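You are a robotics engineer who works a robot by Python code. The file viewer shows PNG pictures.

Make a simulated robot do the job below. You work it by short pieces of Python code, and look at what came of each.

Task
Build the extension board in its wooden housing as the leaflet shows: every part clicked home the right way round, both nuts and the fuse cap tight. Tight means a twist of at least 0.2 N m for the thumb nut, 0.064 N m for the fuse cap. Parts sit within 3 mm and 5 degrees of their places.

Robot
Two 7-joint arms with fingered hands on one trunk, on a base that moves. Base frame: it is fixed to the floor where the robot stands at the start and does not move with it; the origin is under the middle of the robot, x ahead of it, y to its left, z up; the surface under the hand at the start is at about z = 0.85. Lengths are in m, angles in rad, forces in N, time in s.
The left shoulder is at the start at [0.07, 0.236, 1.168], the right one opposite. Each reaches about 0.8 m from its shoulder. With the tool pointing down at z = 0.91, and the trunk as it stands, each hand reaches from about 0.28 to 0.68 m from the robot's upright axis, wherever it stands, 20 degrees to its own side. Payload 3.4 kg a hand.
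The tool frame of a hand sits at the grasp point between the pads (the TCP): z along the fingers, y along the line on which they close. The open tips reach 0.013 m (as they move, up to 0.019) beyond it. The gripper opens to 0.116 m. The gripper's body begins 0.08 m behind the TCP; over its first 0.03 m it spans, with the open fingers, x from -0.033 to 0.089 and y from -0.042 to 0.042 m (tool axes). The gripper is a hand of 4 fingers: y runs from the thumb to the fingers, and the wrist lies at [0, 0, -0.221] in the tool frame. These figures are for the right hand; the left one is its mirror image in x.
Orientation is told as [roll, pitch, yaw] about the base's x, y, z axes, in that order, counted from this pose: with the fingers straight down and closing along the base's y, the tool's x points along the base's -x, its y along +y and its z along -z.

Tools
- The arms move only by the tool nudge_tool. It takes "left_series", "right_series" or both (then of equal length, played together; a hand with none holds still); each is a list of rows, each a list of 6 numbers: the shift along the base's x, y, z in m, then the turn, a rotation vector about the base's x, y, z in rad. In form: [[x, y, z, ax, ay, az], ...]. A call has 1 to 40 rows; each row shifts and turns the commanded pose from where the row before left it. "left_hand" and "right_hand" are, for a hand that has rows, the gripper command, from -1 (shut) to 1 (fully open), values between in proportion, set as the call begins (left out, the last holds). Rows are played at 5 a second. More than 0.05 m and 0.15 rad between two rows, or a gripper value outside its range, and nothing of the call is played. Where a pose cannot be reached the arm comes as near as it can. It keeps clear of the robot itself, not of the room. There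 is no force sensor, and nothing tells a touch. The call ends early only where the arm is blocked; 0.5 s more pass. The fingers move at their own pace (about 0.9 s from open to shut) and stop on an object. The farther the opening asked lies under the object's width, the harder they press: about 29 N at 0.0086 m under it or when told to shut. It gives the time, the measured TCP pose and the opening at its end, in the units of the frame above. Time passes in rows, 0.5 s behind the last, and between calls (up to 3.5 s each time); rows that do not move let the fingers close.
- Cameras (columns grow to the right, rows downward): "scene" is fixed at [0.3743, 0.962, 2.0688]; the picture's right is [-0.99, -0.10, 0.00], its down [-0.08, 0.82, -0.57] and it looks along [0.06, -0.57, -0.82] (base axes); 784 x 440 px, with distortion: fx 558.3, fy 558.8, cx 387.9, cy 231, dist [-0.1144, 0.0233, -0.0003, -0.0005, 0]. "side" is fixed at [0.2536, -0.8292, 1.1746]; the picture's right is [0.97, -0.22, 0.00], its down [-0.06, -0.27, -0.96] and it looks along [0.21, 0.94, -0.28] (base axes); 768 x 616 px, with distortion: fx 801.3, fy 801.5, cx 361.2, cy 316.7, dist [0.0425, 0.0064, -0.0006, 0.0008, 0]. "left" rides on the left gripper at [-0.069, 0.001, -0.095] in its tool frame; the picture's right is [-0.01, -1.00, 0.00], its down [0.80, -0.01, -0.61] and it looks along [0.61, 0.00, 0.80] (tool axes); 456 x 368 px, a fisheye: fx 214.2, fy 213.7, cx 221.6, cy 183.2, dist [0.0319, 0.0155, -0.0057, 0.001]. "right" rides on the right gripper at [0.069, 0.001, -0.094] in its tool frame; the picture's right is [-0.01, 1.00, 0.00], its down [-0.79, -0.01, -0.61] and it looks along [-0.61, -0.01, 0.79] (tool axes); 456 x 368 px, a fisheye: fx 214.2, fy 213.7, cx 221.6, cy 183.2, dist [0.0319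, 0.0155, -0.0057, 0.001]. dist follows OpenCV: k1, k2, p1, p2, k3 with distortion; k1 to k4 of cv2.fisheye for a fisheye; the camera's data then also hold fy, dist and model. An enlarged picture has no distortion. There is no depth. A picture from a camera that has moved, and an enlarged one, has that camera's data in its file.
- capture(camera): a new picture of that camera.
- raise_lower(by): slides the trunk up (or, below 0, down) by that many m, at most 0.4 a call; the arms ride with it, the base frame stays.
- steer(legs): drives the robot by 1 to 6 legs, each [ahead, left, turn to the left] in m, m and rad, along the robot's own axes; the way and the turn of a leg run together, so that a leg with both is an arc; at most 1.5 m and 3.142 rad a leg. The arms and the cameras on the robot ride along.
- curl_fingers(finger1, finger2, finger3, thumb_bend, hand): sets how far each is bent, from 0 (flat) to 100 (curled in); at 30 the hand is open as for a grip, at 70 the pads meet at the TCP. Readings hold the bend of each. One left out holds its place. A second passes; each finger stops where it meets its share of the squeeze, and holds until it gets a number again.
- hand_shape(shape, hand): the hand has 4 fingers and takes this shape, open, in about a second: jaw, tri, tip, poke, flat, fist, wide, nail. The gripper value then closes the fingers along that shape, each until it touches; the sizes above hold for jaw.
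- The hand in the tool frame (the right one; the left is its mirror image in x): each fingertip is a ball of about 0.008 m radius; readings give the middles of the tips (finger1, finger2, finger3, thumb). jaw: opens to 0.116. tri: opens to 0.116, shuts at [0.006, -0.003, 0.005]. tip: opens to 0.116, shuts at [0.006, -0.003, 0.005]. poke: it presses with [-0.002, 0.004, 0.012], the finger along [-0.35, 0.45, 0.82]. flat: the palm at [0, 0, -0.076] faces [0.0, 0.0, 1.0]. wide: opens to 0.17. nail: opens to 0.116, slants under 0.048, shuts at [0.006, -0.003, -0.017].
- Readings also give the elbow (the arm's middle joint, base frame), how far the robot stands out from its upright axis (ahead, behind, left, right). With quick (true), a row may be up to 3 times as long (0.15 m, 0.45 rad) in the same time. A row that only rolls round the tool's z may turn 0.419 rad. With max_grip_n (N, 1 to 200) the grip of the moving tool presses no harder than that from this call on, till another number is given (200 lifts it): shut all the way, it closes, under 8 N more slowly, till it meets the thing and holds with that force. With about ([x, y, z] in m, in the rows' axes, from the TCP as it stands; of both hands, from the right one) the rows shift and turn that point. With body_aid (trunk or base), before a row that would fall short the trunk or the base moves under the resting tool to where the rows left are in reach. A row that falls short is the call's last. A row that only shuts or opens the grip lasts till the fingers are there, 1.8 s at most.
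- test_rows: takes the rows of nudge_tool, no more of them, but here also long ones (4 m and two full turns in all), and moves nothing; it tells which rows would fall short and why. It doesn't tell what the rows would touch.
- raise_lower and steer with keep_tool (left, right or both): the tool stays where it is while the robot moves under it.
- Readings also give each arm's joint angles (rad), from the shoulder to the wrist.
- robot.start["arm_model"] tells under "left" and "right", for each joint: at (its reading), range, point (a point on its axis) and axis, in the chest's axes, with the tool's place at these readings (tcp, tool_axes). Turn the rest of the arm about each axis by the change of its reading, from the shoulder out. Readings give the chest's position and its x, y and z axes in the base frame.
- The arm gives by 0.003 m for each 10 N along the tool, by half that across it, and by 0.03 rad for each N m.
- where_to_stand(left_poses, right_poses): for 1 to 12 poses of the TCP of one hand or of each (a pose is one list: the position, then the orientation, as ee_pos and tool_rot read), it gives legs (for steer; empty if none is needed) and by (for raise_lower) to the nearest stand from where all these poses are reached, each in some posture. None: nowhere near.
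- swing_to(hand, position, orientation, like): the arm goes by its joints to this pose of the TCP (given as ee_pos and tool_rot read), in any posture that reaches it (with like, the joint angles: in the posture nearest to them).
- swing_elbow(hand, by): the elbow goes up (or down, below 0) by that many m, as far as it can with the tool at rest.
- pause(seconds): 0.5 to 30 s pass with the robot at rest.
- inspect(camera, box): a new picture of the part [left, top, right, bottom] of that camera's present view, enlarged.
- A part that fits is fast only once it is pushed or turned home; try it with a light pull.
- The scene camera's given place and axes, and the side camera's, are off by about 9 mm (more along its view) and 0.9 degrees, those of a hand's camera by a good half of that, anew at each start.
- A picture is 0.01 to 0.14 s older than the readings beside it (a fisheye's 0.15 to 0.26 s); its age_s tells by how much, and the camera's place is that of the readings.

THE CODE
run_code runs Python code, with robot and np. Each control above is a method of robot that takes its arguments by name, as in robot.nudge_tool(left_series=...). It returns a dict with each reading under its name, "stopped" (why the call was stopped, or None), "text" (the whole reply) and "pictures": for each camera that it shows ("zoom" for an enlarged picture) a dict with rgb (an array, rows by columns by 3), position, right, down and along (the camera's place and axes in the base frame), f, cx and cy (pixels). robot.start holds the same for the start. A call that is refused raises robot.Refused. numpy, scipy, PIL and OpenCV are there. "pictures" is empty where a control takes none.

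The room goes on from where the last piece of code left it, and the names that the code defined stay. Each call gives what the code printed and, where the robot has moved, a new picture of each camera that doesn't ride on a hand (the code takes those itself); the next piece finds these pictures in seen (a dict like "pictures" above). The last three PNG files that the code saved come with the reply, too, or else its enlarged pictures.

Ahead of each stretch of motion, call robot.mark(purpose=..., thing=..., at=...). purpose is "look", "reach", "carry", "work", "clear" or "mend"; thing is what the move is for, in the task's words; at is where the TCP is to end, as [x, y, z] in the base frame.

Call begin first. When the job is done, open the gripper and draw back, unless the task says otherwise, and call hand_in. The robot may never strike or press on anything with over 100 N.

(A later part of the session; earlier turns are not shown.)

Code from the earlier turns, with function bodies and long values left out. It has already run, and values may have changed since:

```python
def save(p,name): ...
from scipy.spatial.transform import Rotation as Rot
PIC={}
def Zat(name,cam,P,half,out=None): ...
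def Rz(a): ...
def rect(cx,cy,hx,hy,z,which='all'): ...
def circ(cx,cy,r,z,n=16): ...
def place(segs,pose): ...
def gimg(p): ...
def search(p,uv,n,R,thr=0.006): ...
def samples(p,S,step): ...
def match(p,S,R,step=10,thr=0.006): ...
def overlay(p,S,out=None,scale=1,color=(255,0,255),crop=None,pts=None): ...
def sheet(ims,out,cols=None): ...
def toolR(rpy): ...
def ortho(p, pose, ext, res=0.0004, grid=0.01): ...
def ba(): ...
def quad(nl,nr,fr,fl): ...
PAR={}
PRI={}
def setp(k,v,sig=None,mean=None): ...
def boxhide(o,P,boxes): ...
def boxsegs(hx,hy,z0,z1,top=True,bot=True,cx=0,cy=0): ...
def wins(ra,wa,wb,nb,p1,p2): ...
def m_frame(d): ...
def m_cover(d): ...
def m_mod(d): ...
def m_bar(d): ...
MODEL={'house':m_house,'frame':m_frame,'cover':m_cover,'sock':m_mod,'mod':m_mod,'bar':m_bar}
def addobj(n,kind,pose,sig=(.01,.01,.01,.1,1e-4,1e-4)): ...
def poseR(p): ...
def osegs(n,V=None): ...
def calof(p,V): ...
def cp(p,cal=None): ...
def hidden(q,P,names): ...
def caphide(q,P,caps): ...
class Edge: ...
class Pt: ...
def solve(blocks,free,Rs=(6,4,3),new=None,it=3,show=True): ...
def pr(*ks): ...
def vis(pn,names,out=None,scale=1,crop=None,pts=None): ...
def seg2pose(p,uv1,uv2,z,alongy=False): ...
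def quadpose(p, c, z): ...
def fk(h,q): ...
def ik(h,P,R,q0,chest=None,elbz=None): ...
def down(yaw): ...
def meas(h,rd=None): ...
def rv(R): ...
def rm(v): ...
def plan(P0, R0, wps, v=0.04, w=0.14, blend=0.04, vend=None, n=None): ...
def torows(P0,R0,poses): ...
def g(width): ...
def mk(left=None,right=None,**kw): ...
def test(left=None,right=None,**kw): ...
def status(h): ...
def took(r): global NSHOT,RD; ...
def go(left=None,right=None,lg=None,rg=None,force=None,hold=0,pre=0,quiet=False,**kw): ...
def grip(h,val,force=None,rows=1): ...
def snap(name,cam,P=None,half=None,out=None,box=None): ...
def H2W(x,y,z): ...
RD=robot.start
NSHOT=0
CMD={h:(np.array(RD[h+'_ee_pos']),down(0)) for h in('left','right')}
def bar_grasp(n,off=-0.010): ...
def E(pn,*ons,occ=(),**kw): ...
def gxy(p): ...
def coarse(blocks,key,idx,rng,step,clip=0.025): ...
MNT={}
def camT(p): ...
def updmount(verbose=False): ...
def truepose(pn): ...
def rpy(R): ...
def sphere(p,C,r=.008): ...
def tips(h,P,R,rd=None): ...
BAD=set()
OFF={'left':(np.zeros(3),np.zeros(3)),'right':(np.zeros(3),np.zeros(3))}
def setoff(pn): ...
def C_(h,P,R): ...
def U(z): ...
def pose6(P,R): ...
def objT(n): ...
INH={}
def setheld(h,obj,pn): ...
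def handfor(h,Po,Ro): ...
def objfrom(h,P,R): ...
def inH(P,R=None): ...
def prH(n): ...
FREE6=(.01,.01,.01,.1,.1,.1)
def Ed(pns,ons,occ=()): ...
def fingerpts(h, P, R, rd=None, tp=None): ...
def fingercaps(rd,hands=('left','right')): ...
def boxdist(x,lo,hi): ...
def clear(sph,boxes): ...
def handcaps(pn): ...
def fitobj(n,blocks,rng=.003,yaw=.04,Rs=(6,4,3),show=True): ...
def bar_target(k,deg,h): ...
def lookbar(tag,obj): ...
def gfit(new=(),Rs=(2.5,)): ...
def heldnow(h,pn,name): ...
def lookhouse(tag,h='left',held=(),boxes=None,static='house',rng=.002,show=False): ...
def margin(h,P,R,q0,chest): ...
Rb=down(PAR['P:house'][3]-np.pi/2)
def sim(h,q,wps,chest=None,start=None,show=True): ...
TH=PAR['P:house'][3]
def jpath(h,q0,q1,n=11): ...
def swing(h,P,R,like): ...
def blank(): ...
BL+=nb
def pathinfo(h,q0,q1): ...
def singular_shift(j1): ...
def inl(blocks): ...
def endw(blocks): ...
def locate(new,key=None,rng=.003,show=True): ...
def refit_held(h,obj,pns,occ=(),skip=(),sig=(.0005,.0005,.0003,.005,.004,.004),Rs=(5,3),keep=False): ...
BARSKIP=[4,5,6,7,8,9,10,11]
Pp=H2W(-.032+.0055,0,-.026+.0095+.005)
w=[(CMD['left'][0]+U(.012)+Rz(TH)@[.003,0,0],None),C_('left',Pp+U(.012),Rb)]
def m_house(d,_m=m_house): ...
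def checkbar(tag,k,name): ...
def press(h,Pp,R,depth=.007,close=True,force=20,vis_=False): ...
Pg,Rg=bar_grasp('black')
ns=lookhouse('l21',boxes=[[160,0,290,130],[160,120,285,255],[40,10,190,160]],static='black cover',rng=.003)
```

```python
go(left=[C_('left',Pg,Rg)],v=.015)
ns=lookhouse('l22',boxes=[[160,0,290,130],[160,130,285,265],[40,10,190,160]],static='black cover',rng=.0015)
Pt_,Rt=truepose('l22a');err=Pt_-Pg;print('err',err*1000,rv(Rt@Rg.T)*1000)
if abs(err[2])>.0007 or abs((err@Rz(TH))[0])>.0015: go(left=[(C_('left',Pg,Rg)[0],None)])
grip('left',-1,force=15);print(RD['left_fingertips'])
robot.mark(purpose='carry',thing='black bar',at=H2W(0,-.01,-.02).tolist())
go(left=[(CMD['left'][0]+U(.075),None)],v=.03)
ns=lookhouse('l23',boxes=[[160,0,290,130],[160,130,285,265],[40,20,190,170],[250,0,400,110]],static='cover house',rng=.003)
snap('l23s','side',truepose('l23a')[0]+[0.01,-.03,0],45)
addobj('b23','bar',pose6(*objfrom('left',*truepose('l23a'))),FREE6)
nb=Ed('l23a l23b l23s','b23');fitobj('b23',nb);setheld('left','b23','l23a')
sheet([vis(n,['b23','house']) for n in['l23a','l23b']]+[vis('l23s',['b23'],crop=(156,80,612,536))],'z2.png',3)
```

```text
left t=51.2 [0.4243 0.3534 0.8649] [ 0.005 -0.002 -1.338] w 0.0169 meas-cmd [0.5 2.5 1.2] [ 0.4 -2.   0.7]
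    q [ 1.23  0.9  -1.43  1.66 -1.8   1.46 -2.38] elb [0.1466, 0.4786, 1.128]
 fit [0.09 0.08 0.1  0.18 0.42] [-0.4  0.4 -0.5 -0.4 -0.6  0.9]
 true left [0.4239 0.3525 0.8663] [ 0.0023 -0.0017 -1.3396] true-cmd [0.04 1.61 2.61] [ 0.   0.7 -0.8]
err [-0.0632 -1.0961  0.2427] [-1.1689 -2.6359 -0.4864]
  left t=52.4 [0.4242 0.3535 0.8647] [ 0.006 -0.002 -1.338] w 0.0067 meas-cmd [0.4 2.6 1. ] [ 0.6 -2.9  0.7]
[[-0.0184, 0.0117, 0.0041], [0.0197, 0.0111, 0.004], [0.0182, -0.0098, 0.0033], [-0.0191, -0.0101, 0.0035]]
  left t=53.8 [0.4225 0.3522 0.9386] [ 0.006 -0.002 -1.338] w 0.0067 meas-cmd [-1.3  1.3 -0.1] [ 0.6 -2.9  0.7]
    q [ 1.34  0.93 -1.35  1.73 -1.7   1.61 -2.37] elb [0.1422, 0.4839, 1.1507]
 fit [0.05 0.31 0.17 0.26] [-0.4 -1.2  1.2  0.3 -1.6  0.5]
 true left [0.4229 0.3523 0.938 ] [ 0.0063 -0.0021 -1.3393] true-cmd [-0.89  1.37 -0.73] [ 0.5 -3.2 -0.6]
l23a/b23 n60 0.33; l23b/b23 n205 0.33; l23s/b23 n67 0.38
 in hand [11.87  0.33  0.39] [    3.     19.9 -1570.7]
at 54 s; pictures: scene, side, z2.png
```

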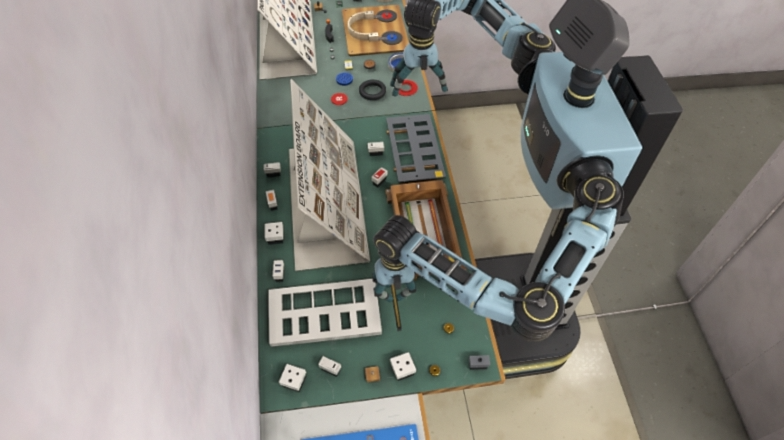

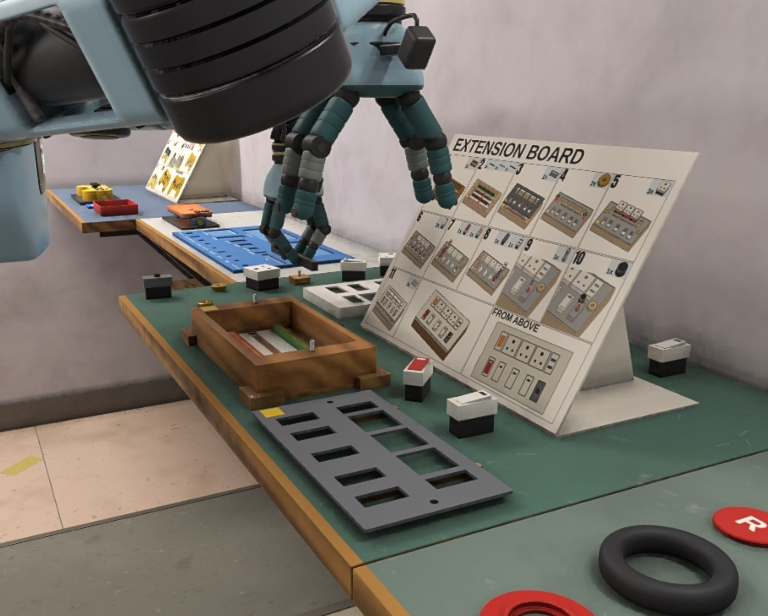

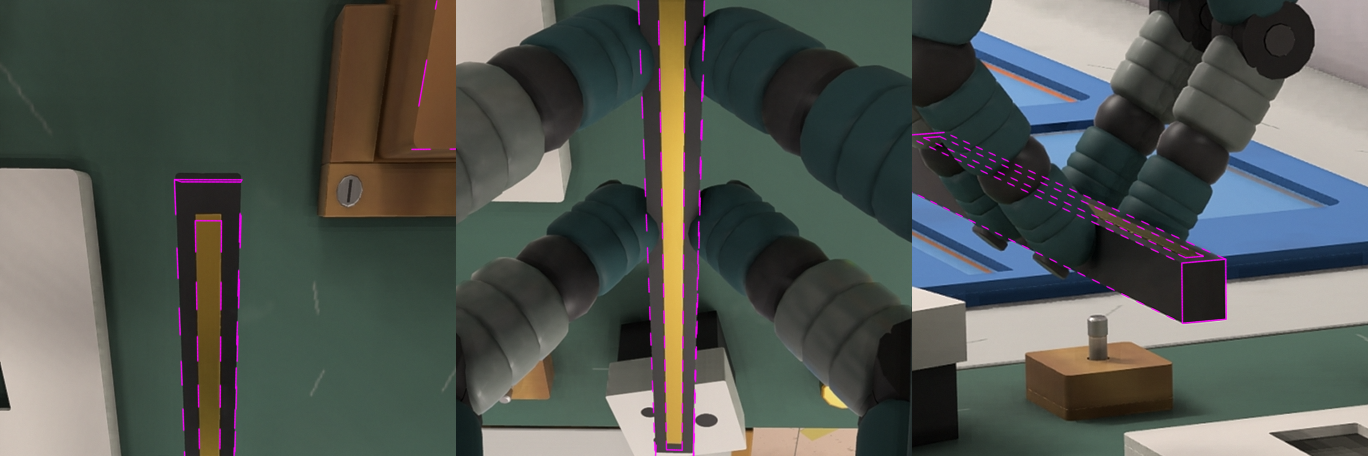

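```python
def fitobj(n,blocks,rng=.003,yaw=.04,Rs=(6,4,2.5),show=True,multi=.001):
    for b in blocks:
        if PIC[b.pn]['cam'] in('left','right') and 'rd' in PIC[b.pn]: handcaps(b.pn)
    k='P:'+n;starts=[PAR[k].copy()]
    if rng:
        coarse(blocks,k,(0,1,3),(rng,rng,yaw),(rng/5,rng/5,yaw/5));starts.append(PAR[k].copy())
    if multi:
        b0=starts[-1]
        for d in([1,0,0],[-1,0,0],[0,1,0],[0,-1,0],[0,0,1],[0,0,-1]): starts.append(b0+np.r_[Rz(b0[3])@np.array(d)*multi,0,0,0])
    best=(-1,None)
    for s_ in starts:
        PAR[k]=s_.copy();solve(blocks,[k],Rs=Rs,it=2,show=False);sc=endw(blocks)
        if sc>best[0]: best=(sc,PAR[k].copy())
    PAR[k]=best[1];solve(blocks,[k],Rs=(2.5,),show=show)
setheld('left','black','l22a')
addobj('b23','bar',pose6(*objfrom('left',*truepose('l23a'))),(.001,.001,.0005,.03,.01,.02))
nb=Ed('l23a l23b l23s','b23');fitobj('b23',nb,rng=.0015);setheld('left','b23','l23a')
P,R=handfor('left',*bar_target(0,0,.008))
w=[(np.r_[C_('left',P,R)[0][:2],.945],C_('left',P,R)[1]),C_('left',P,R)]
go(left=w,blend=.02)
addobj('b5','bar',np.zeros(4))
ns=lookhouse('l24',held=['b5'],rng=.003);refit_held('left','b5','l24a l24b l24e',skip=BARSKIP)
sheet([vis(n,['house','b5']) for n in ns[:2]],'z2.png',2)
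```

```text
in hand [11.06  0.3   3.72] [   -1.7     2.3 -1571.3]
l23a/b23 n74 0.18; l23b/b23 n191 0.17; l23s/b23 n33 0.57
 in hand [10.99  0.38  3.21] [  -12.7    31.4 -1570.9]
  left t=56.4 [0.3635 0.1091 0.8857] [ 0.027 -0.009 -1.338] w 0.0067 meas-cmd [-1.9  1.   1.2] [ 3.   1.9 -6.6]
    q [ 1.26  0.44 -1.52  1.93 -1.89  1.58 -1.65] elb [0.2344, 0.3898, 1.1094]
 fit [0.14 0.29 0.16 0.2  0.21] [-0.5  0.8 -0.9  0.4  3.6  2.6]
 true left [0.3643 0.1085 0.8867] [ 0.0242 -0.0093 -1.3366] true-cmd [-1.05  0.31  2.17] [ 2.1  4.6 -5.2]
  b5 in housing frame mm [ -0.38  -0.98 -11.06] rot mrad [ 3.4  7.3 -4.6] +- [0.]
l24a/b5 n56 0.16; l24b/b5 n159 0.13; l24e/b5 n136 0.14
 in hand [10.88  0.43  2.87] [  -10.1    31.2 -1570.9]
  b5 in housing frame mm [ -0.34  -1.08 -10.72] rot mrad [ 0.8  7.  -4.6] +- [0.02 0.04 0.19 0.37 2.62 3.99]
at 56 s; pictures: scene, side, z2.png
```

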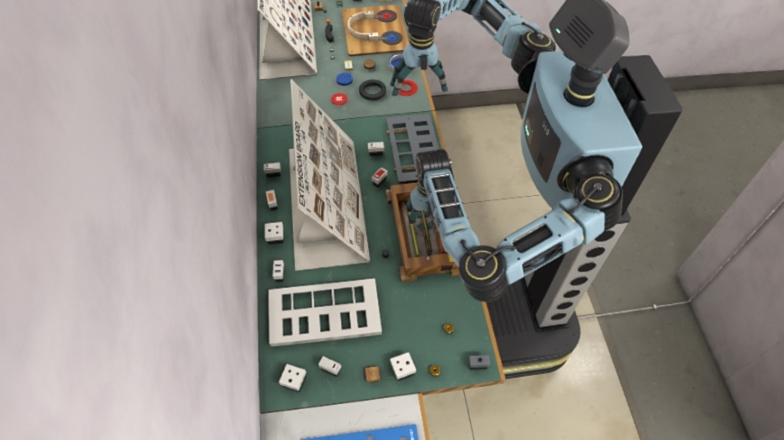

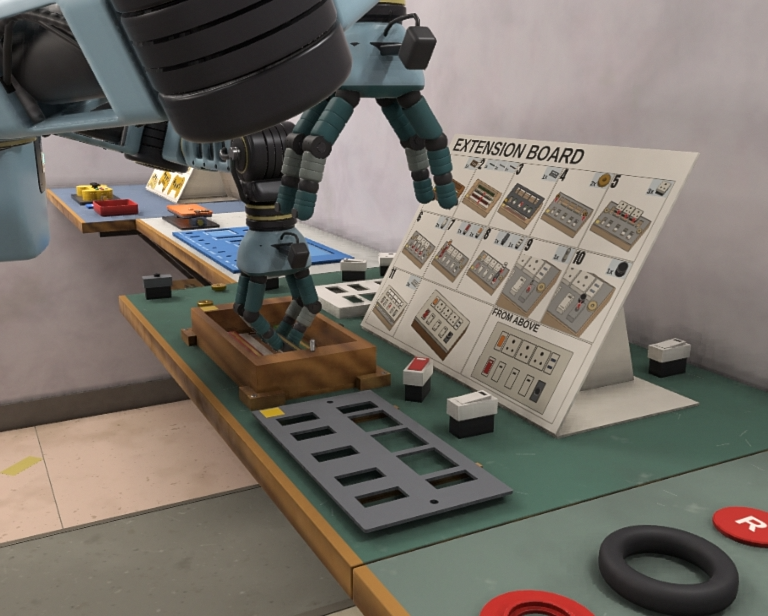

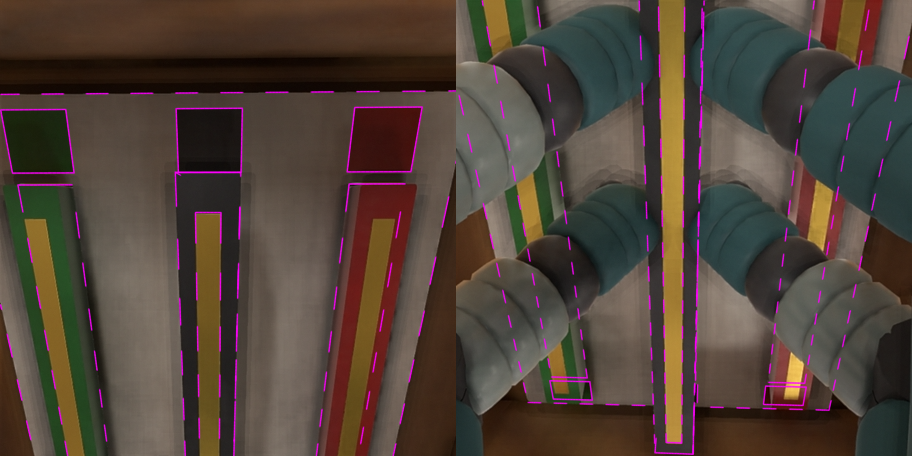

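```python
addobj('tmp','bar',PAR['P:b23'].copy(),(.002,.001,.002,.003,.01,.1))
nb=Ed('l23s','tmp');PAR['P:tmp'][2]+=.001;fitobj('tmp',nb,rng=0,Rs=(8,5,3));pr('P:tmp','P:b23')
sheet([vis('l23s',['tmp'],scale=3,crop=(380,310,500,420)),vis('l23s',['b23'],scale=3,crop=(380,310,500,420))],'z1.png')
```

```text
l23s/tmp n38 0.51
P:tmp [420.6 363.3 935.6 228.4  21.7   5.4] +- [ 0.19  0.97  0.22  0.99  1.27 13.74]
P:b23 [420.8 363.  934.8 231.5  10.5  25.2] +- [0.02 0.05 0.1  0.37 1.63 3.35]
at 56 s; pictures: z1.png
```

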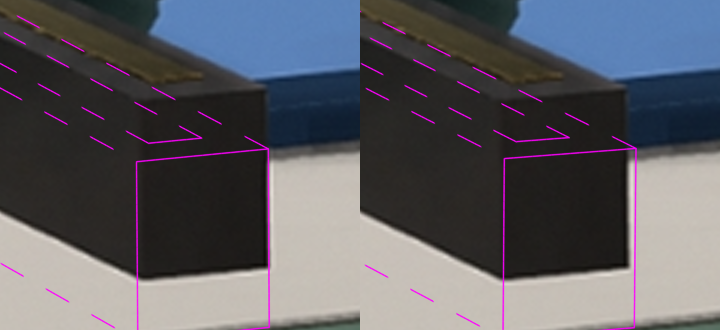

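```python
NSHOT+=1
ns=lookhouse('l25',held=['b5'],rng=.003)
print(PIC['l24a']['position'],PIC['l25a']['position'],PIC['l24a']['age_s'],PIC['l25a']['age_s'])
d=np.abs(PIC['l24a']['rgb'].astype(int)-PIC['l25a']['rgb'].astype(int));print(d.mean())
sheet([PIC['l24a']['rgb'],PIC['l25a']['rgb']],'z1.png')
```

```text
fit [0.12 0.3  0.15 0.2  0.18] [-0.5  0.8 -0.9  0.4  3.4  2.5]
 true left [0.3643 0.1084 0.8867] [ 0.0244 -0.0093 -1.3366] true-cmd [-1.07  0.31  2.18] [ 2.2  4.4 -5.2]
  b5 in housing frame mm [ -0.36  -1.07 -10.71] rot mrad [ 0.8  6.7 -4.6] +- [0.02 0.04 0.19 0.37 2.62 3.99]
[0.3786 0.0415 0.9808] [0.3786 0.0415 0.9808] 0.221 0.221
7.780560685339078
at 56 s; pictures: z1.png
```

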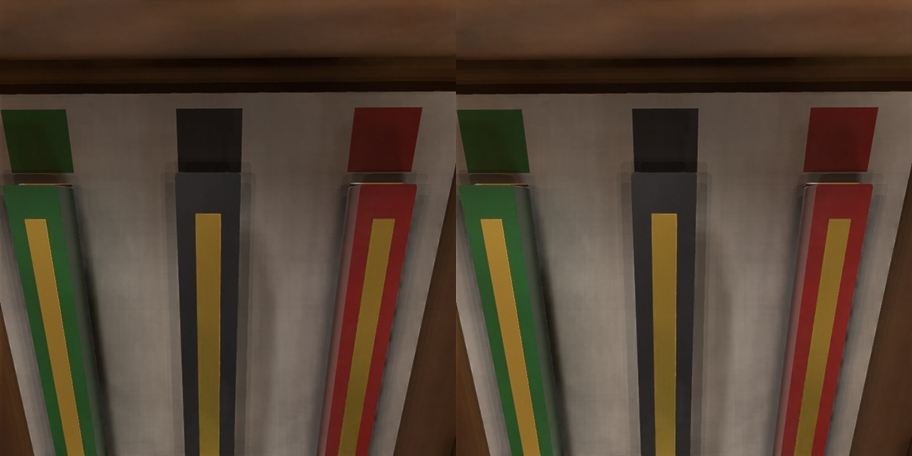

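```python
REST={'left0','right0'}|{PIC[n]['shot'] for n in['l3a','l7a','l9a','l10a','l12a']}
SNM=[2e-3]*3+[3e-3]*3
for k in list(PAR):
    if k.startswith('S:') and k[2:] not in REST: PRI[k]=(np.zeros(6),np.array(SNM));BAD.add(k[2:])
STILL=False
_go0=go
def go(*a,hold=0,**kw):
    global STILL
    r=_go0(*a,hold=hold,**kw);STILL=hold>=2;return r
_grip0=grip
def grip(*a,**kw):
    global STILL
    r=_grip0(*a,**kw);STILL=True;return r
_snap0=snap
def snap(name,cam,*a,**kw):
    fresh=cam in('left','right') and 'S:%s%d'%(cam,NSHOT) not in PAR
    p=_snap0(name,cam,*a,**kw)
    if fresh and not STILL: PRI['S:'+p['shot']]=(np.zeros(6),np.array(SNM));BAD.add(p['shot'])
    return p
BL=[b for b in BL if b.on not in('g4','r16') and not b.pn.startswith('l25')]
t=INH['left'][0];INH['left']=(t,Rot.from_euler('xyz',[-.006,.011,-1.5709]).as_matrix()@np.diag([-1.,1,-1]))
inc=(MNT['left'][1].T@(INH['left'][0]-MNT['left'][0]),MNT['left'][1].T@INH['left'][1])
gfit();updmount(True);pr('C:left','P:house')
INH['left']=(MNT['left'][0]+MNT['left'][1]@inc[0],MNT['left'][1]@inc[1])
setoff('l24a');refit_held('left','b5','l24a l24b l24e',skip=BARSKIP)
OFF['left']=(OFF['left'][0]-U(.001),OFF['left'][1])
P,R=handfor('left',*bar_target(0,0,.0012))
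go(left=[C_('left',P,R)],v=.004,hold=2)
ns=lookhouse('l26',held=['b5'],rng=.002);refit_held('left','b5','l26a l26b l26e',skip=BARSKIP);print('target',inH(*bar_target(0,0,.0012)))
sheet([vis(n,['house','b5']) for n in ns[:2]],'z2.png',2)
```

```text
left 6 mount [-70.9822  -1.9587 -96.9634] sd [0.6137 0.5576 0.4854] rot sd [1.0281 1.2334 0.9132]
right 1 mount [ 63.8228   0.4031 -88.4593] sd [0. 0. 0.] rot sd [0. 0. 0.]
C:left [ 2.9  0.2 -3.   4.9 -8.4  1.4] +- [0.34 0.37 0.34 0.53 0.77 0.89]
P:house [362.4 120.2 894.5 238.7  -0.    0. ] +- [0.21 0.4  0.13 0.97 0.1  0.1 ]
 true left [0.3646 0.109  0.8867] [ 0.0244 -0.0088 -1.3364] true-cmd [-0.78  0.81  2.2 ] [ 2.6  4.5 -5. ]
l24a/b5 n56 0.10; l24b/b5 n161 0.14; l24e/b5 n136 0.17
 in hand [10.46  0.08  2.75] [   -6.3    11.  -1570.3]
  b5 in housing frame mm [ -0.36  -1.03 -10.6 ] rot mrad [ -2.5 -13.4  -4.7] +- [0.02 0.04 0.19 0.35 2.59 3.99]
  left t=57.8 [0.365  0.1086 0.8767] [ 0.018 -0.006 -1.33 ] w 0.0067 meas-cmd [-0.6 -0.6  1.4] [ 4.6 -2.2 -3.3]
    q [ 1.25  0.44 -1.54  1.92 -1.9   1.56 -1.66] elb [0.2318, 0.3889, 1.1077]
 fit [0.2  0.4  0.1  0.17 0.42] [-0.3  0.4 -0.5  1.6  1.5  1.7]
 true left [0.3646 0.1098 0.8772] [ 0.0143 -0.0062 -1.3305] true-cmd [-0.97  0.54  1.87] [ 3.5  1.4 -3.9]
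  b5 in housing frame mm [ -0.26  -0.22 -20.12] rot mrad [ 0.1 -3.2  1.1] +- [0.02 0.04 0.19 0.35 2.59 3.99]
l26a/b5 n56 0.11; l26b/b5 n152 0.13; l26e/b5 n132 0.18
 in hand [10.49  0.08  2.78] [   -4.6    11.1 -1569.9]
  b5 in housing frame mm [ -0.25  -0.19 -20.15] rot mrad [-1.6 -3.2  0.7] +- [0.02 0.04 0.19 0.35 2.66 3.99]
target (array([ 0.    ,  0.    , -0.0208]), array([0., 0., 0.]))
at 58 s; pictures: scene, side, z2.png
```

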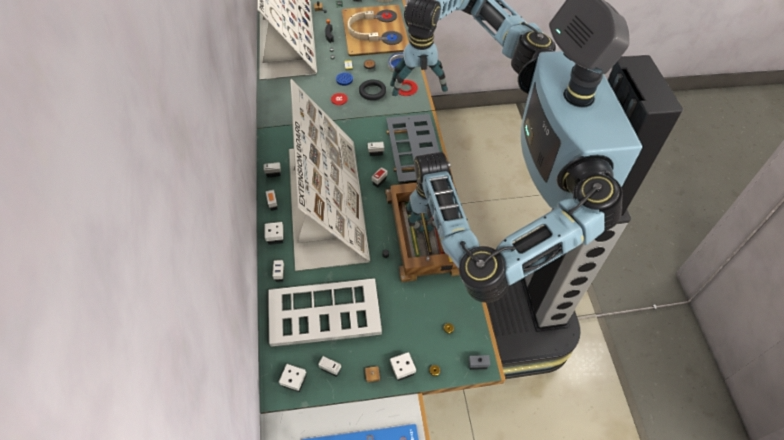

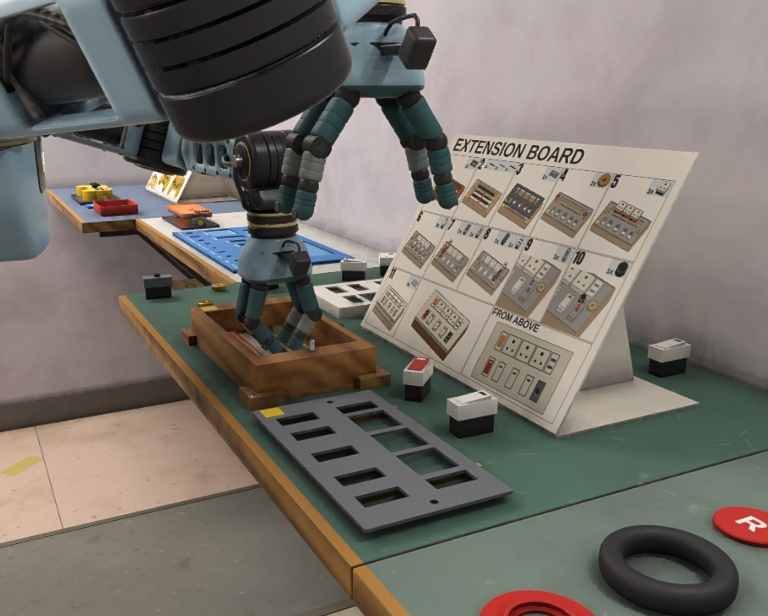

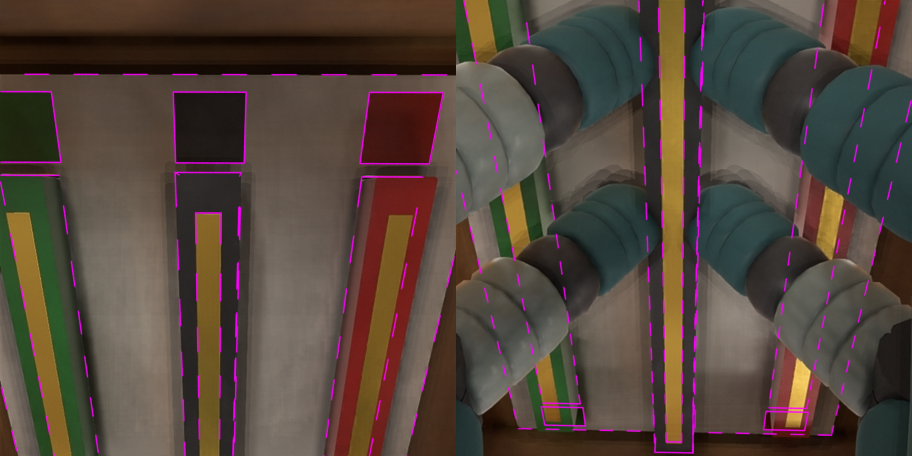

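```python
P,R=handfor('left',*bar_target(0,0,-.002))
go(left=[C_('left',P,R)],v=.002,hold=1)
grip('left',g(.012))
Pp=H2W(0,0,-.026+.008+.005)
robot.mark(purpose='work',thing='black bar',at=Pp.tolist())
go(left=[C_('left',Pp+U(.014),Rb)],v=.01,hold=1)
checkbar('l27',0,'b27')
```

```text
left t=58.7 [0.3657 0.1116 0.8743] [ 0.017 -0.005 -1.33 ] w 0.0068 meas-cmd [-0.1  2.1  2.9] [ 4.6 -4.4 -2.6]
    q [ 1.24  0.44 -1.54  1.91 -1.9   1.56 -1.66] elb [0.2344, 0.3888, 1.1041]
  left t=59.6 [0.366  0.1116 0.8742] [ 0.017 -0.005 -1.33 ] w 0.0108 meas-cmd [0.2 2.1 2.8] [ 4.6 -4.4 -2.6]
  left t=61.3 [0.3633 0.1207 0.8941] [ 0.    -0.006 -1.329] w 0.0114 meas-cmd [-0.1  1.   0.5] [-2.3 -0.   0.5]
    q [ 1.28  0.47 -1.5   1.94 -1.84  1.6  -1.68] elb [0.2314, 0.398, 1.1184]
 fit [0.24 0.48 0.11 0.2  0.22] [ 0.3  0.4  0.1 -0.2 -1.8 -1.7]
 true left [0.3634 0.1207 0.8947] [ 0.0009 -0.0024 -1.3301] true-cmd [0.03 0.98 1.11] [ 1.3 -0.  -0.6]
l27a/b27 n53 0.38; l27b/b27 n110 0.95; l27e/b27 n85 0.91; l27s/b27 n69 0.73; l27t/b27 n89 0.28
  b27 in housing frame mm [  0.15  -0.75 -24.54] rot mrad [-2.3 15.4  1.1] +- [0.02 0.05 0.04 0.42 1.64 7.32]
at 61 s; pictures: scene, side, z1.png
```

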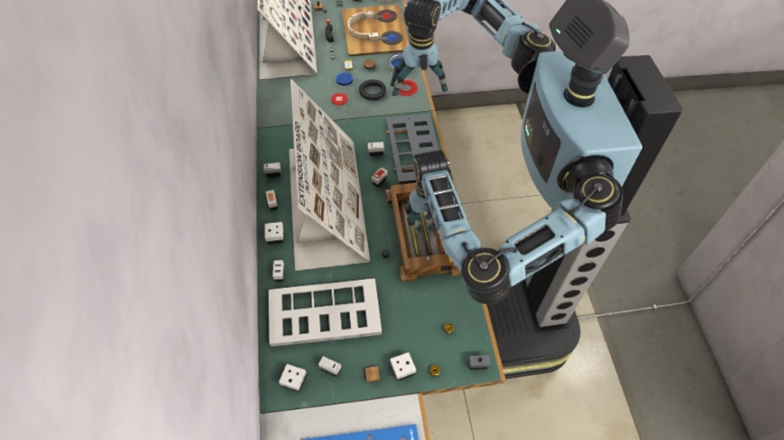

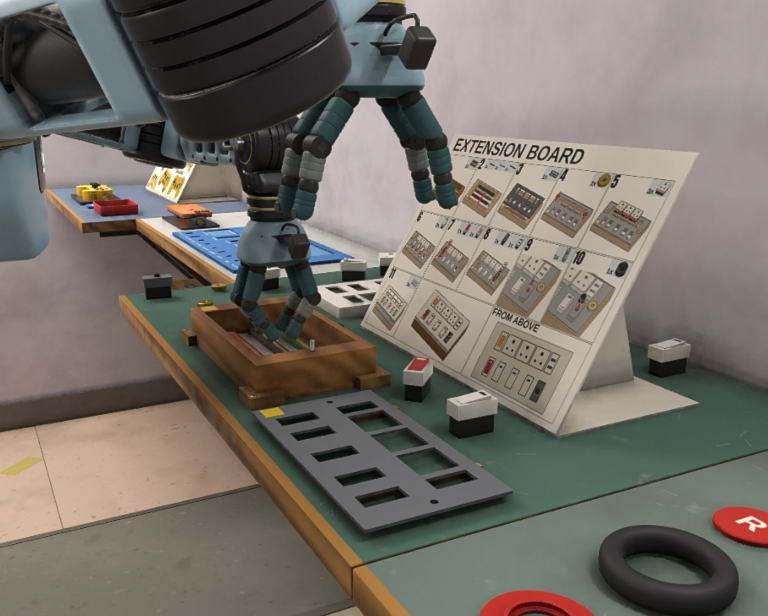

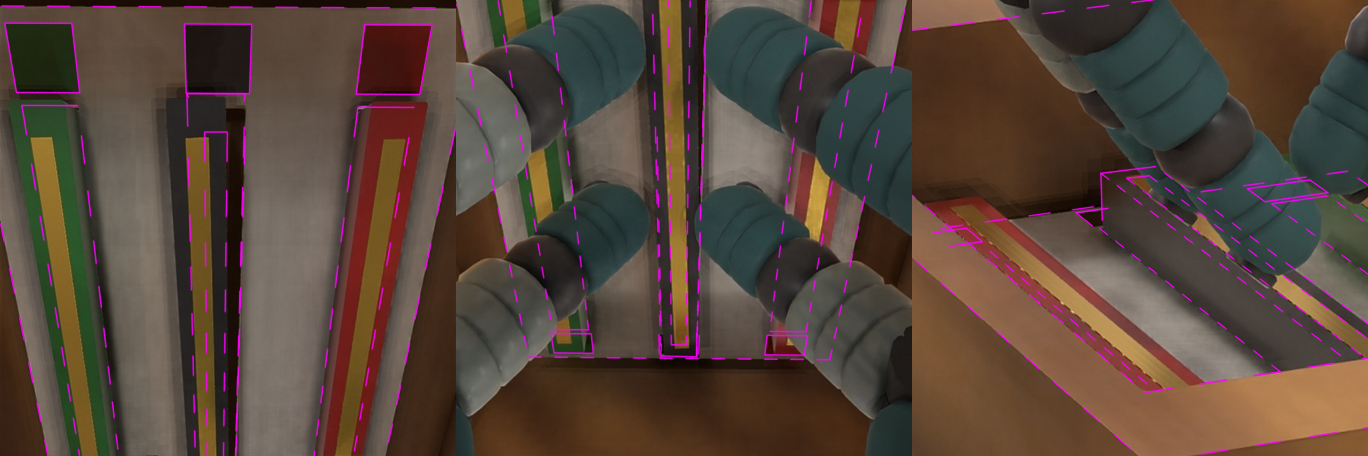

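```python
snap('l27z','left',box=[180,0,255,75]);snap('l27y','left',box=[195,205,255,265]);snap('r27','right',H2W(0,0,-.02),26)
addobj('b27','bar',np.r_[H2W(.0015,.0005,-.0225),PAR['P:house'][3]+.018],(.002,.002,.003,.03,.03,.1))
nb=[Edge('l27'+c,'b27',['house'],skip=[4,5,6,7]) for c in 'abeyzst']
fitobj('b27',nb,rng=.002,yaw=.02);prH('b27')
sheet([vis('l27'+c,['house','b27']) for c in'zy']+[PIC['r27']['rgb']],'z1.png',3);vis('l27t',['b27','house'],'z2.png');save(PIC['l27s'],'z3.png')
```

```text
l27a/b27 n90 0.41; l27b/b27 n149 0.25; l27e/b27 n107 0.18; l27y/b27 n68 0.53; l27z/b27 n39 0.66; l27s/b27 n50 0.80; l27t/b27 n76 1.10
  b27 in housing frame mm [  1.37  -0.15 -23.23] rot mrad [ 3.3 -3.6 27.4] +- [0.01 0.02 0.03 0.21 0.7  4.88]
at 61 s; pictures: z1.png, z2.png, z3.png
```

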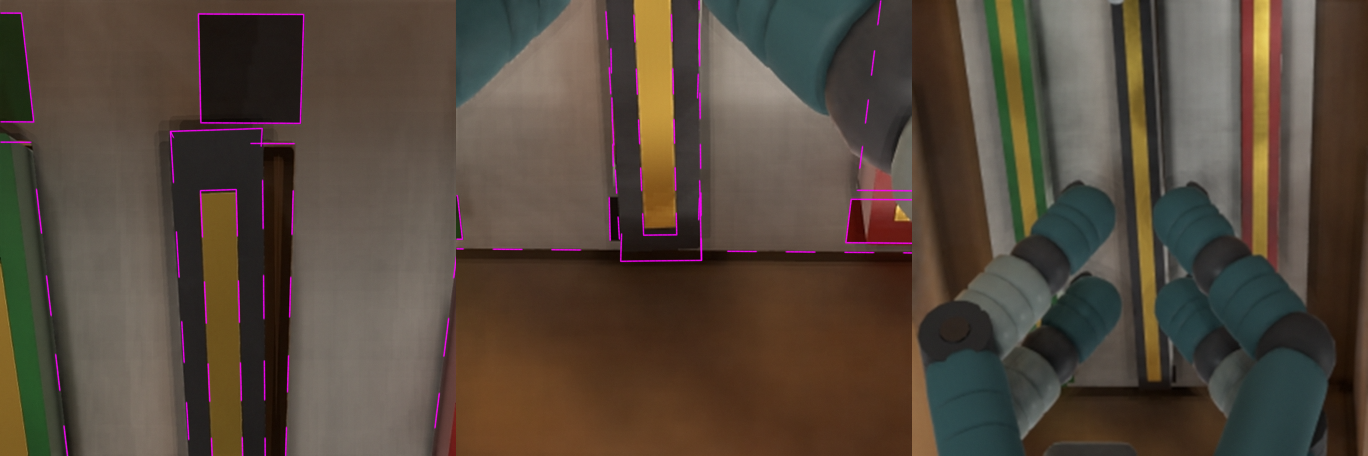

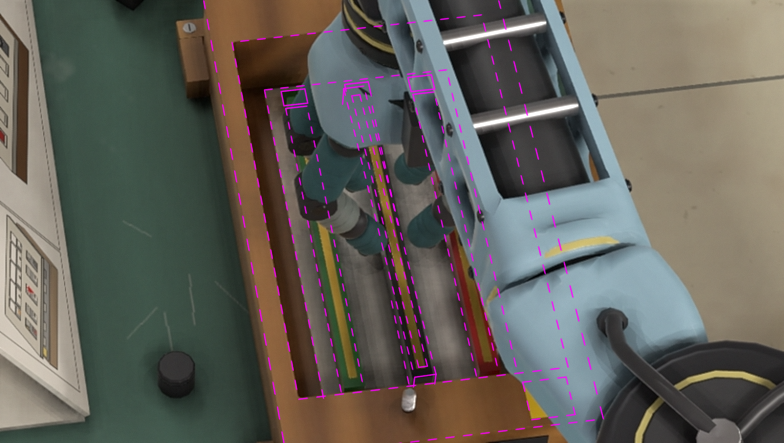

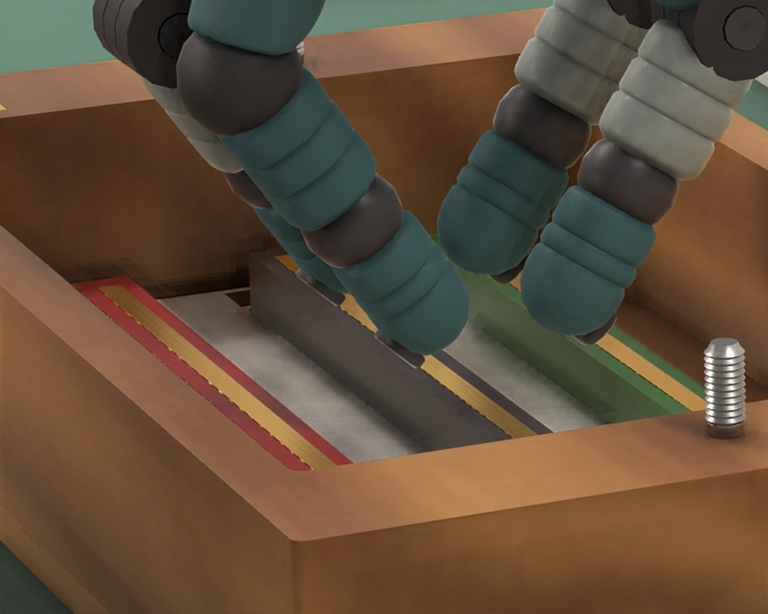

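```python
Pg=H2W(.0006,-.010,-.022+.0035)
robot.mark(purpose='mend',thing='black bar',at=Pg.tolist())
go(left=[C_('left',Pg+U(.012),Rb),C_('left',Pg,Rb)],lg=g(.0165),v=.006,blend=0,hold=1)
grip('left',-1,force=15);print(RD['left_fingertips'])
ns=lookhouse('l28',held=[],rng=.002)
INH['left']=(np.array([.010,.0001,.0035]),INH['left'][1])
addobj('b5','bar',pose6(*objfrom('left',*truepose('l28a'))),(.001,.001,.001,.03,.01,.01))
snap('l28s','side',H2W(0.0,.03,-.02),40)
nb=[Edge('l28'+c,'b5',['house'],skip=BARSKIP) for c in 'abes'];fitobj('b5',nb,rng=.0015,yaw=.02);prH('b5');setheld('left','b5','l28a')
sheet([vis('l28'+c,['house','b5']) for c in'ab']+[vis('l28s',['house','b5'],crop=(160,80,616,536))],'z1.png',3)
```

```text
left t=63.0 [0.3643 0.1111 0.8778] [ 0.    -0.004 -1.33 ] w 0.0175 meas-cmd [-1.   1.4  2.9] [-2.5 -1.   2.9]
    q [ 1.25  0.43 -1.53  1.9  -1.88  1.57 -1.67] elb [0.235, 0.3894, 1.1085]
  left t=64.7 [0.365  0.1099 0.8795] [ 0.002 -0.004 -1.329] w 0.0049 meas-cmd [-0.3  0.2  4.6] [-2.1 -2.9  3.9]
[[-0.0183, 0.0069, 0.0036], [0.0186, 0.0059, 0.0015], [0.0192, -0.0065, 0.0026], [-0.0187, -0.0074, 0.0023]]
 fit [0.2  0.52 0.17 0.18 0.35] [ 1.3  1.2 -0.1  0.1 -0.7 -1.9]
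 true left [0.3649 0.1107 0.8792] [ 0.0022 -0.0023 -1.3292] true-cmd [-0.42  1.    4.37] [-0.4 -2.7  3.6]
l28a/b5 n60 0.95; l28b/b5 n113 0.67; l28e/b5 n103 0.49; l28s/b5 n6 1.09
  b5 in housing frame mm [ -0.15  -1.3  -20.5 ] rot mrad [-2.6 10.2 -3.8] +- [0.02 0.05 0.08 0.43 1.63 9.23]
 in hand [ 8.58 -0.31  5.24] [    0.3    12.4 -1564.2]
at 65 s; pictures: scene, side, z1.png
```

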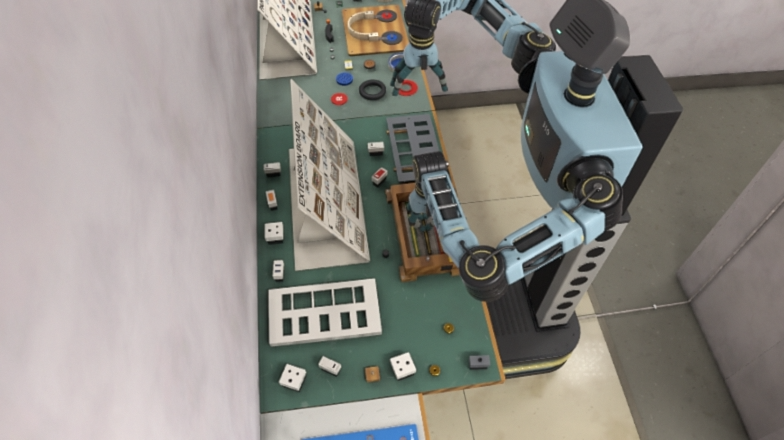

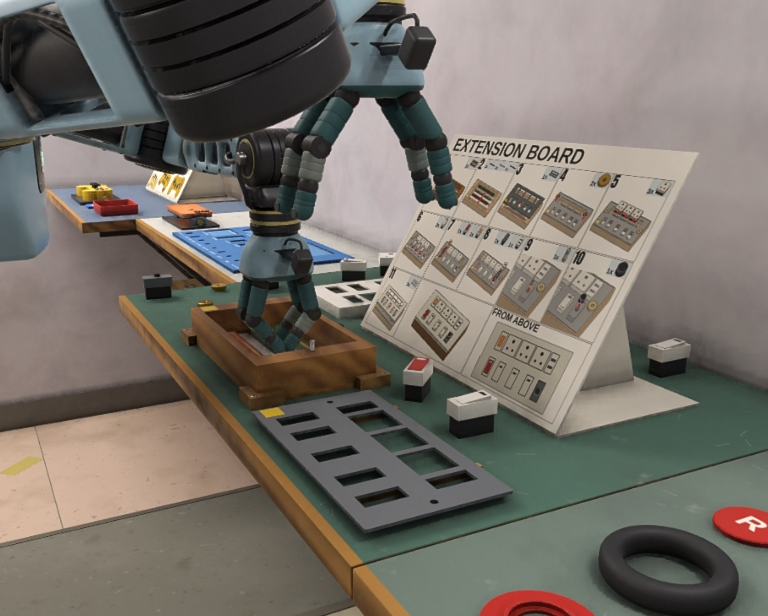

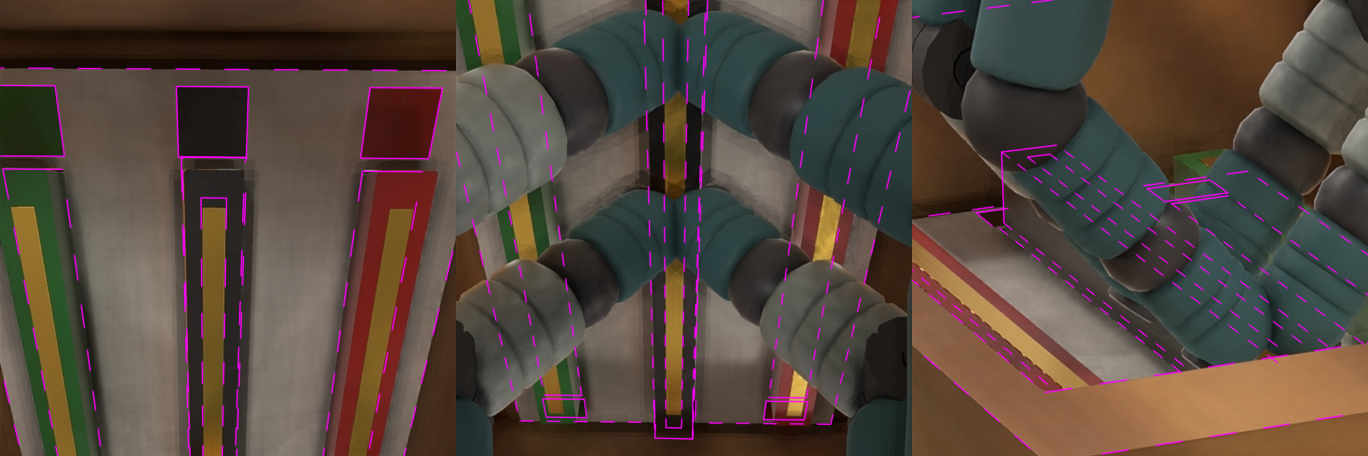

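```python
robot.mark(purpose='work',thing='black bar',at=(meas('left')[0]).tolist())
go(left=[(CMD['left'][0]-U(.005),None)],v=.003,hold=1)
OFF['left']=(np.array([-.0004,.001,.0012]),OFF['left'][1])
robot.mark(purpose='clear',thing='black bar',at=H2W(0,0,.05).tolist())
go(left=[C_('left',H2W(0,0,.05),Rb)],v=.03,hold=1)
checkbar('l29',0,'b29')
for k,n in((1,'gS'),(-1,'rS')):
    addobj(n,'bar',np.r_[H2W(k*.032,0,-.025),PAR['P:house'][3]],(.002,.002,.003,.02,.03,.03))
    nb=[Edge('l29'+c,n,['house','b29'],skip=[4,5,6,7]) for c in 'abest'];fitobj(n,nb,rng=0,Rs=(8,6,4,3));prH(n)
```

```text
left t=66.2 [0.3641 0.1104 0.8801] [ 0.002 -0.006 -1.329] w 0.0006 meas-cmd [-1.2  0.7 10.2] [-4.  -3.4  3.9]
    q [ 1.25  0.43 -1.53  1.89 -1.87  1.57 -1.67] elb [0.2344, 0.3877, 1.107]
  left t=67.6 [0.3617 0.1213 0.9452] [-0.002  0.    -1.339] w 0.0003 meas-cmd [-1.1  2.1  1.9] [-0.9 -0.8 -1.9]
    q [ 1.35  0.46 -1.43  1.97 -1.73  1.68 -1.66] elb [0.2398, 0.3997, 1.1363]
 fit [0.14 0.34 0.15 0.14 0.21] [ 0.2 -1.   0.5  1.1 -1.3 -2.2]
 true left [0.3619 0.1203 0.9431] [-0.0009 -0.0007 -1.3384] true-cmd [-0.9   1.06 -0.23] [-1.3 -2.  -1.4]
l29a/b29 n103 0.25; l29b/b29 n55 0.27; l29e/b29 n36 0.30; l29s/b29 n124 0.52; l29t/b29 n78 1.59
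  b29 in housing frame mm [ -0.05  -1.21 -25.14] rot mrad [-0.4 30.6 -4.2] +- [0.03 0.1  0.04 0.51 0.93 7.27]
l29a/gS n102 0.26; l29b/gS n41 0.27; l29e/gS n25 0.27; l29s/gS n144 0.61; l29t/gS n108 1.51
  gS in housing frame mm [ 31.94  -0.02 -25.22] rot mrad [-1.8  1.9  1.2] +- [0.04 0.09 0.05 0.59 1.03 6.4 ]
l29a/rS n102 0.15; l29b/rS n35 0.43; l29e/rS n18 0.22; l29s/rS n135 0.76; l29t/rS n86 1.19
  rS in housing frame mm [-31.93  -0.01 -25.26] rot mrad [-3.7  1.4 -1.7] +- [0.03 0.08 0.04 0.49 0.89 7.35]
at 68 s; pictures: scene, side, z1.png
```

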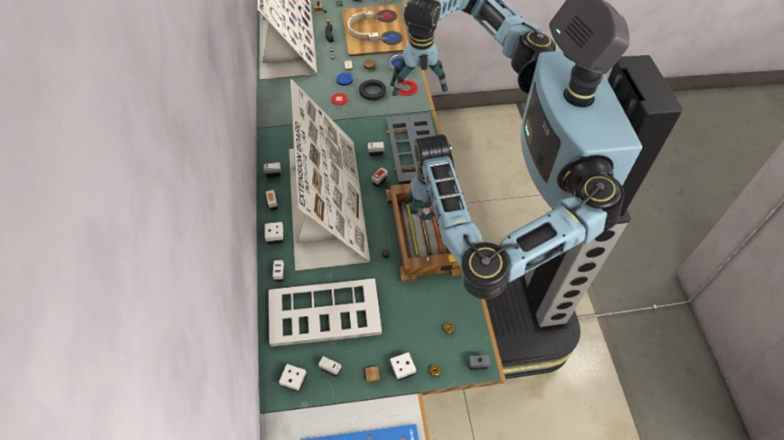

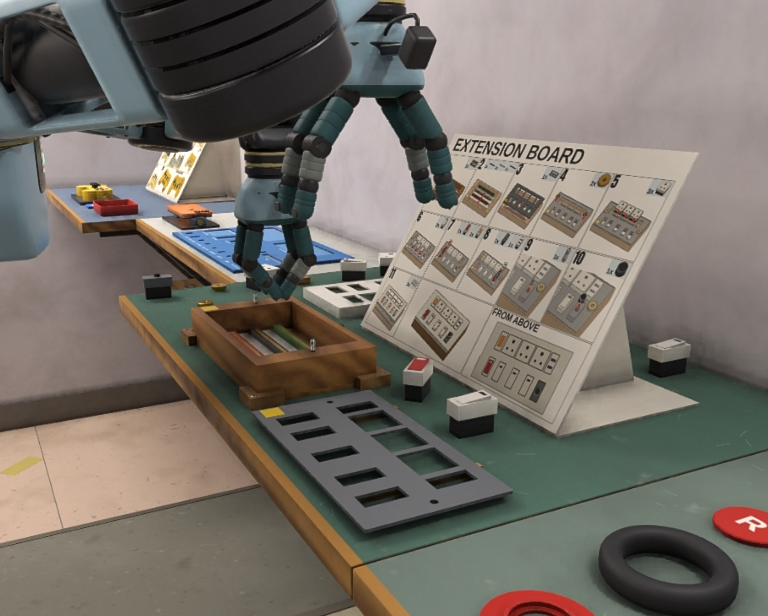

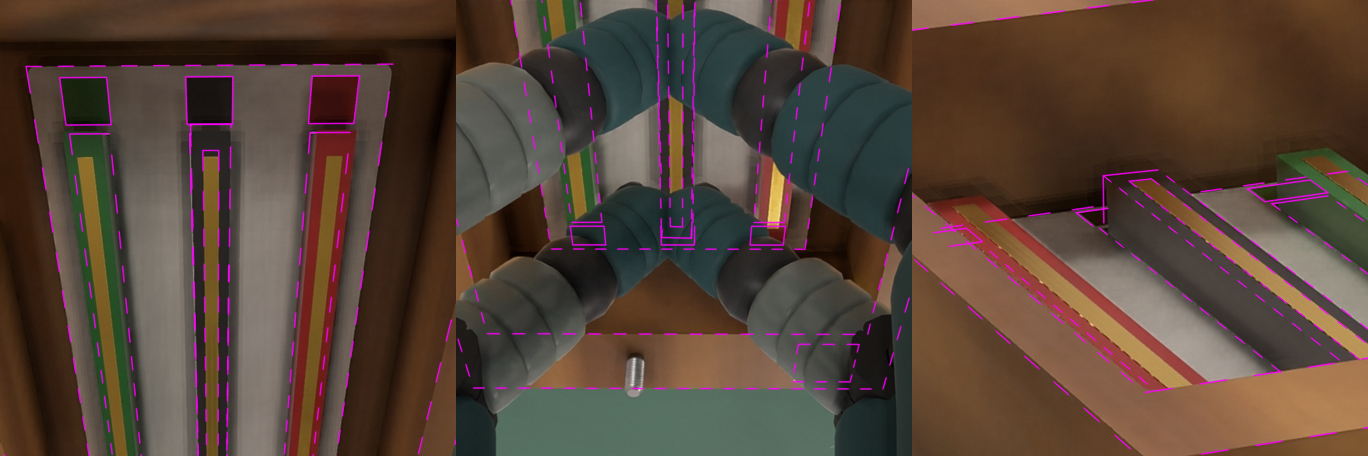

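```python
def barz(pn,k):
    addobj('tmp','bar',np.r_[H2W(k*.032,0,-.025),PAR['P:house'][3]],(.0002,.0002,.003,.0005,.0005,.001))
    b=[Edge(pn,'tmp',['house'],skip=range(4,12))];best=None
    for z in(-.027,-.026,-.025,-.024):
        PAR['P:tmp'][:3]=H2W(k*.032,0,z);solve(b,['P:tmp'],Rs=(4,2.5),show=False);s=endw(b)
        if best is None or s>best[0]: best=(s,inH(PAR['P:tmp'][:3])[2])
    return round(best[1]*1000,2),round(best[0],1)
for pn,k in[('l11s',1),('l13s',1),('l29s',1),('l19s',-1),('l20s',-1),('l29s',-1),('l29s',0)]: print(pn,k,barz(pn,k))
snap('d29','side',H2W(0,0,-.01),75);snap('s29','scene',H2W(0,0,-.01),55)
for pns in('D1','l13s','d29 l29s','Sa Sb','s29'):
    addobj('tmp','house',PAR['P:house'].copy(),(.003,.003,.003,.01,1e-4,1e-4));PRI['P:tmp'][1][1]=.0003
    b=Ed(pns,'tmp');solve(b,['P:tmp'],Rs=(5,3));prH('tmp')
pr('C:side','C:scene','P:house')
save(PIC['l29s'],'z1.png')
```

```text
l11s 1 (np.float64(-24.46), np.float64(8.7))
l13s 1 (np.float64(-25.75), np.float64(14.3))
l29s 1 (np.float64(-25.41), np.float64(15.0))
l19s -1 (np.float64(-26.01), np.float64(10.0))
l20s -1 (np.float64(-25.65), np.float64(11.1))
l29s -1 (np.float64(-24.57), np.float64(11.6))
l29s 0 (np.float64(-25.41), np.float64(12.4))
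D1/tmp n377 0.10
  tmp in housing frame mm [-0.06  0.05  0.02] rot mrad [-0.   0.   0.4] +- [0.09 0.29 0.1  1.27 0.1  0.1 ]
l13s/tmp n495 0.26
  tmp in housing frame mm [ 0.04  0.15 -0.18] rot mrad [-0.1  0.   0.6] +- [0.05 0.26 0.08 0.66 0.09 0.1 ]
d29/tmp n413 0.27; l29s/tmp n455 0.37
  tmp in housing frame mm [ 0.55  0.1  -0.05] rot mrad [-0.1  0.   0.4] +- [0.04 0.25 0.08 0.57 0.09 0.1 ]
Sa/tmp n323 0.23; Sb/tmp n185 0.20
  tmp in housing frame mm [-0.03 -0.01 -0.05] rot mrad [-0. -0. -0.] +- [0.04 0.24 0.34 0.61 0.1  0.1 ]
s29/tmp n284 0.46
  tmp in housing frame mm [ 0.63 -0.09  0.15] rot mrad [-0.   0.   0.2] +- [0.1  0.29 0.49 1.63 0.1  0.1 ]
C:side [ 0.3  0.6 -4.4  6.7  0.6  4.2] +- [0.93 0.34 0.59 0.29 0.9  0.42]
C:scene [ -1.   -7.2 -10.9  -7.9   1.2   0.6] +- [0.96 0.67 0.64 0.42 0.68 0.83]
P:house [362.4 120.2 894.5 238.7  -0.    0. ] +- [0.21 0.4  0.13 0.97 0.1  0.1 ]
at 68 s; pictures: z1.png
```

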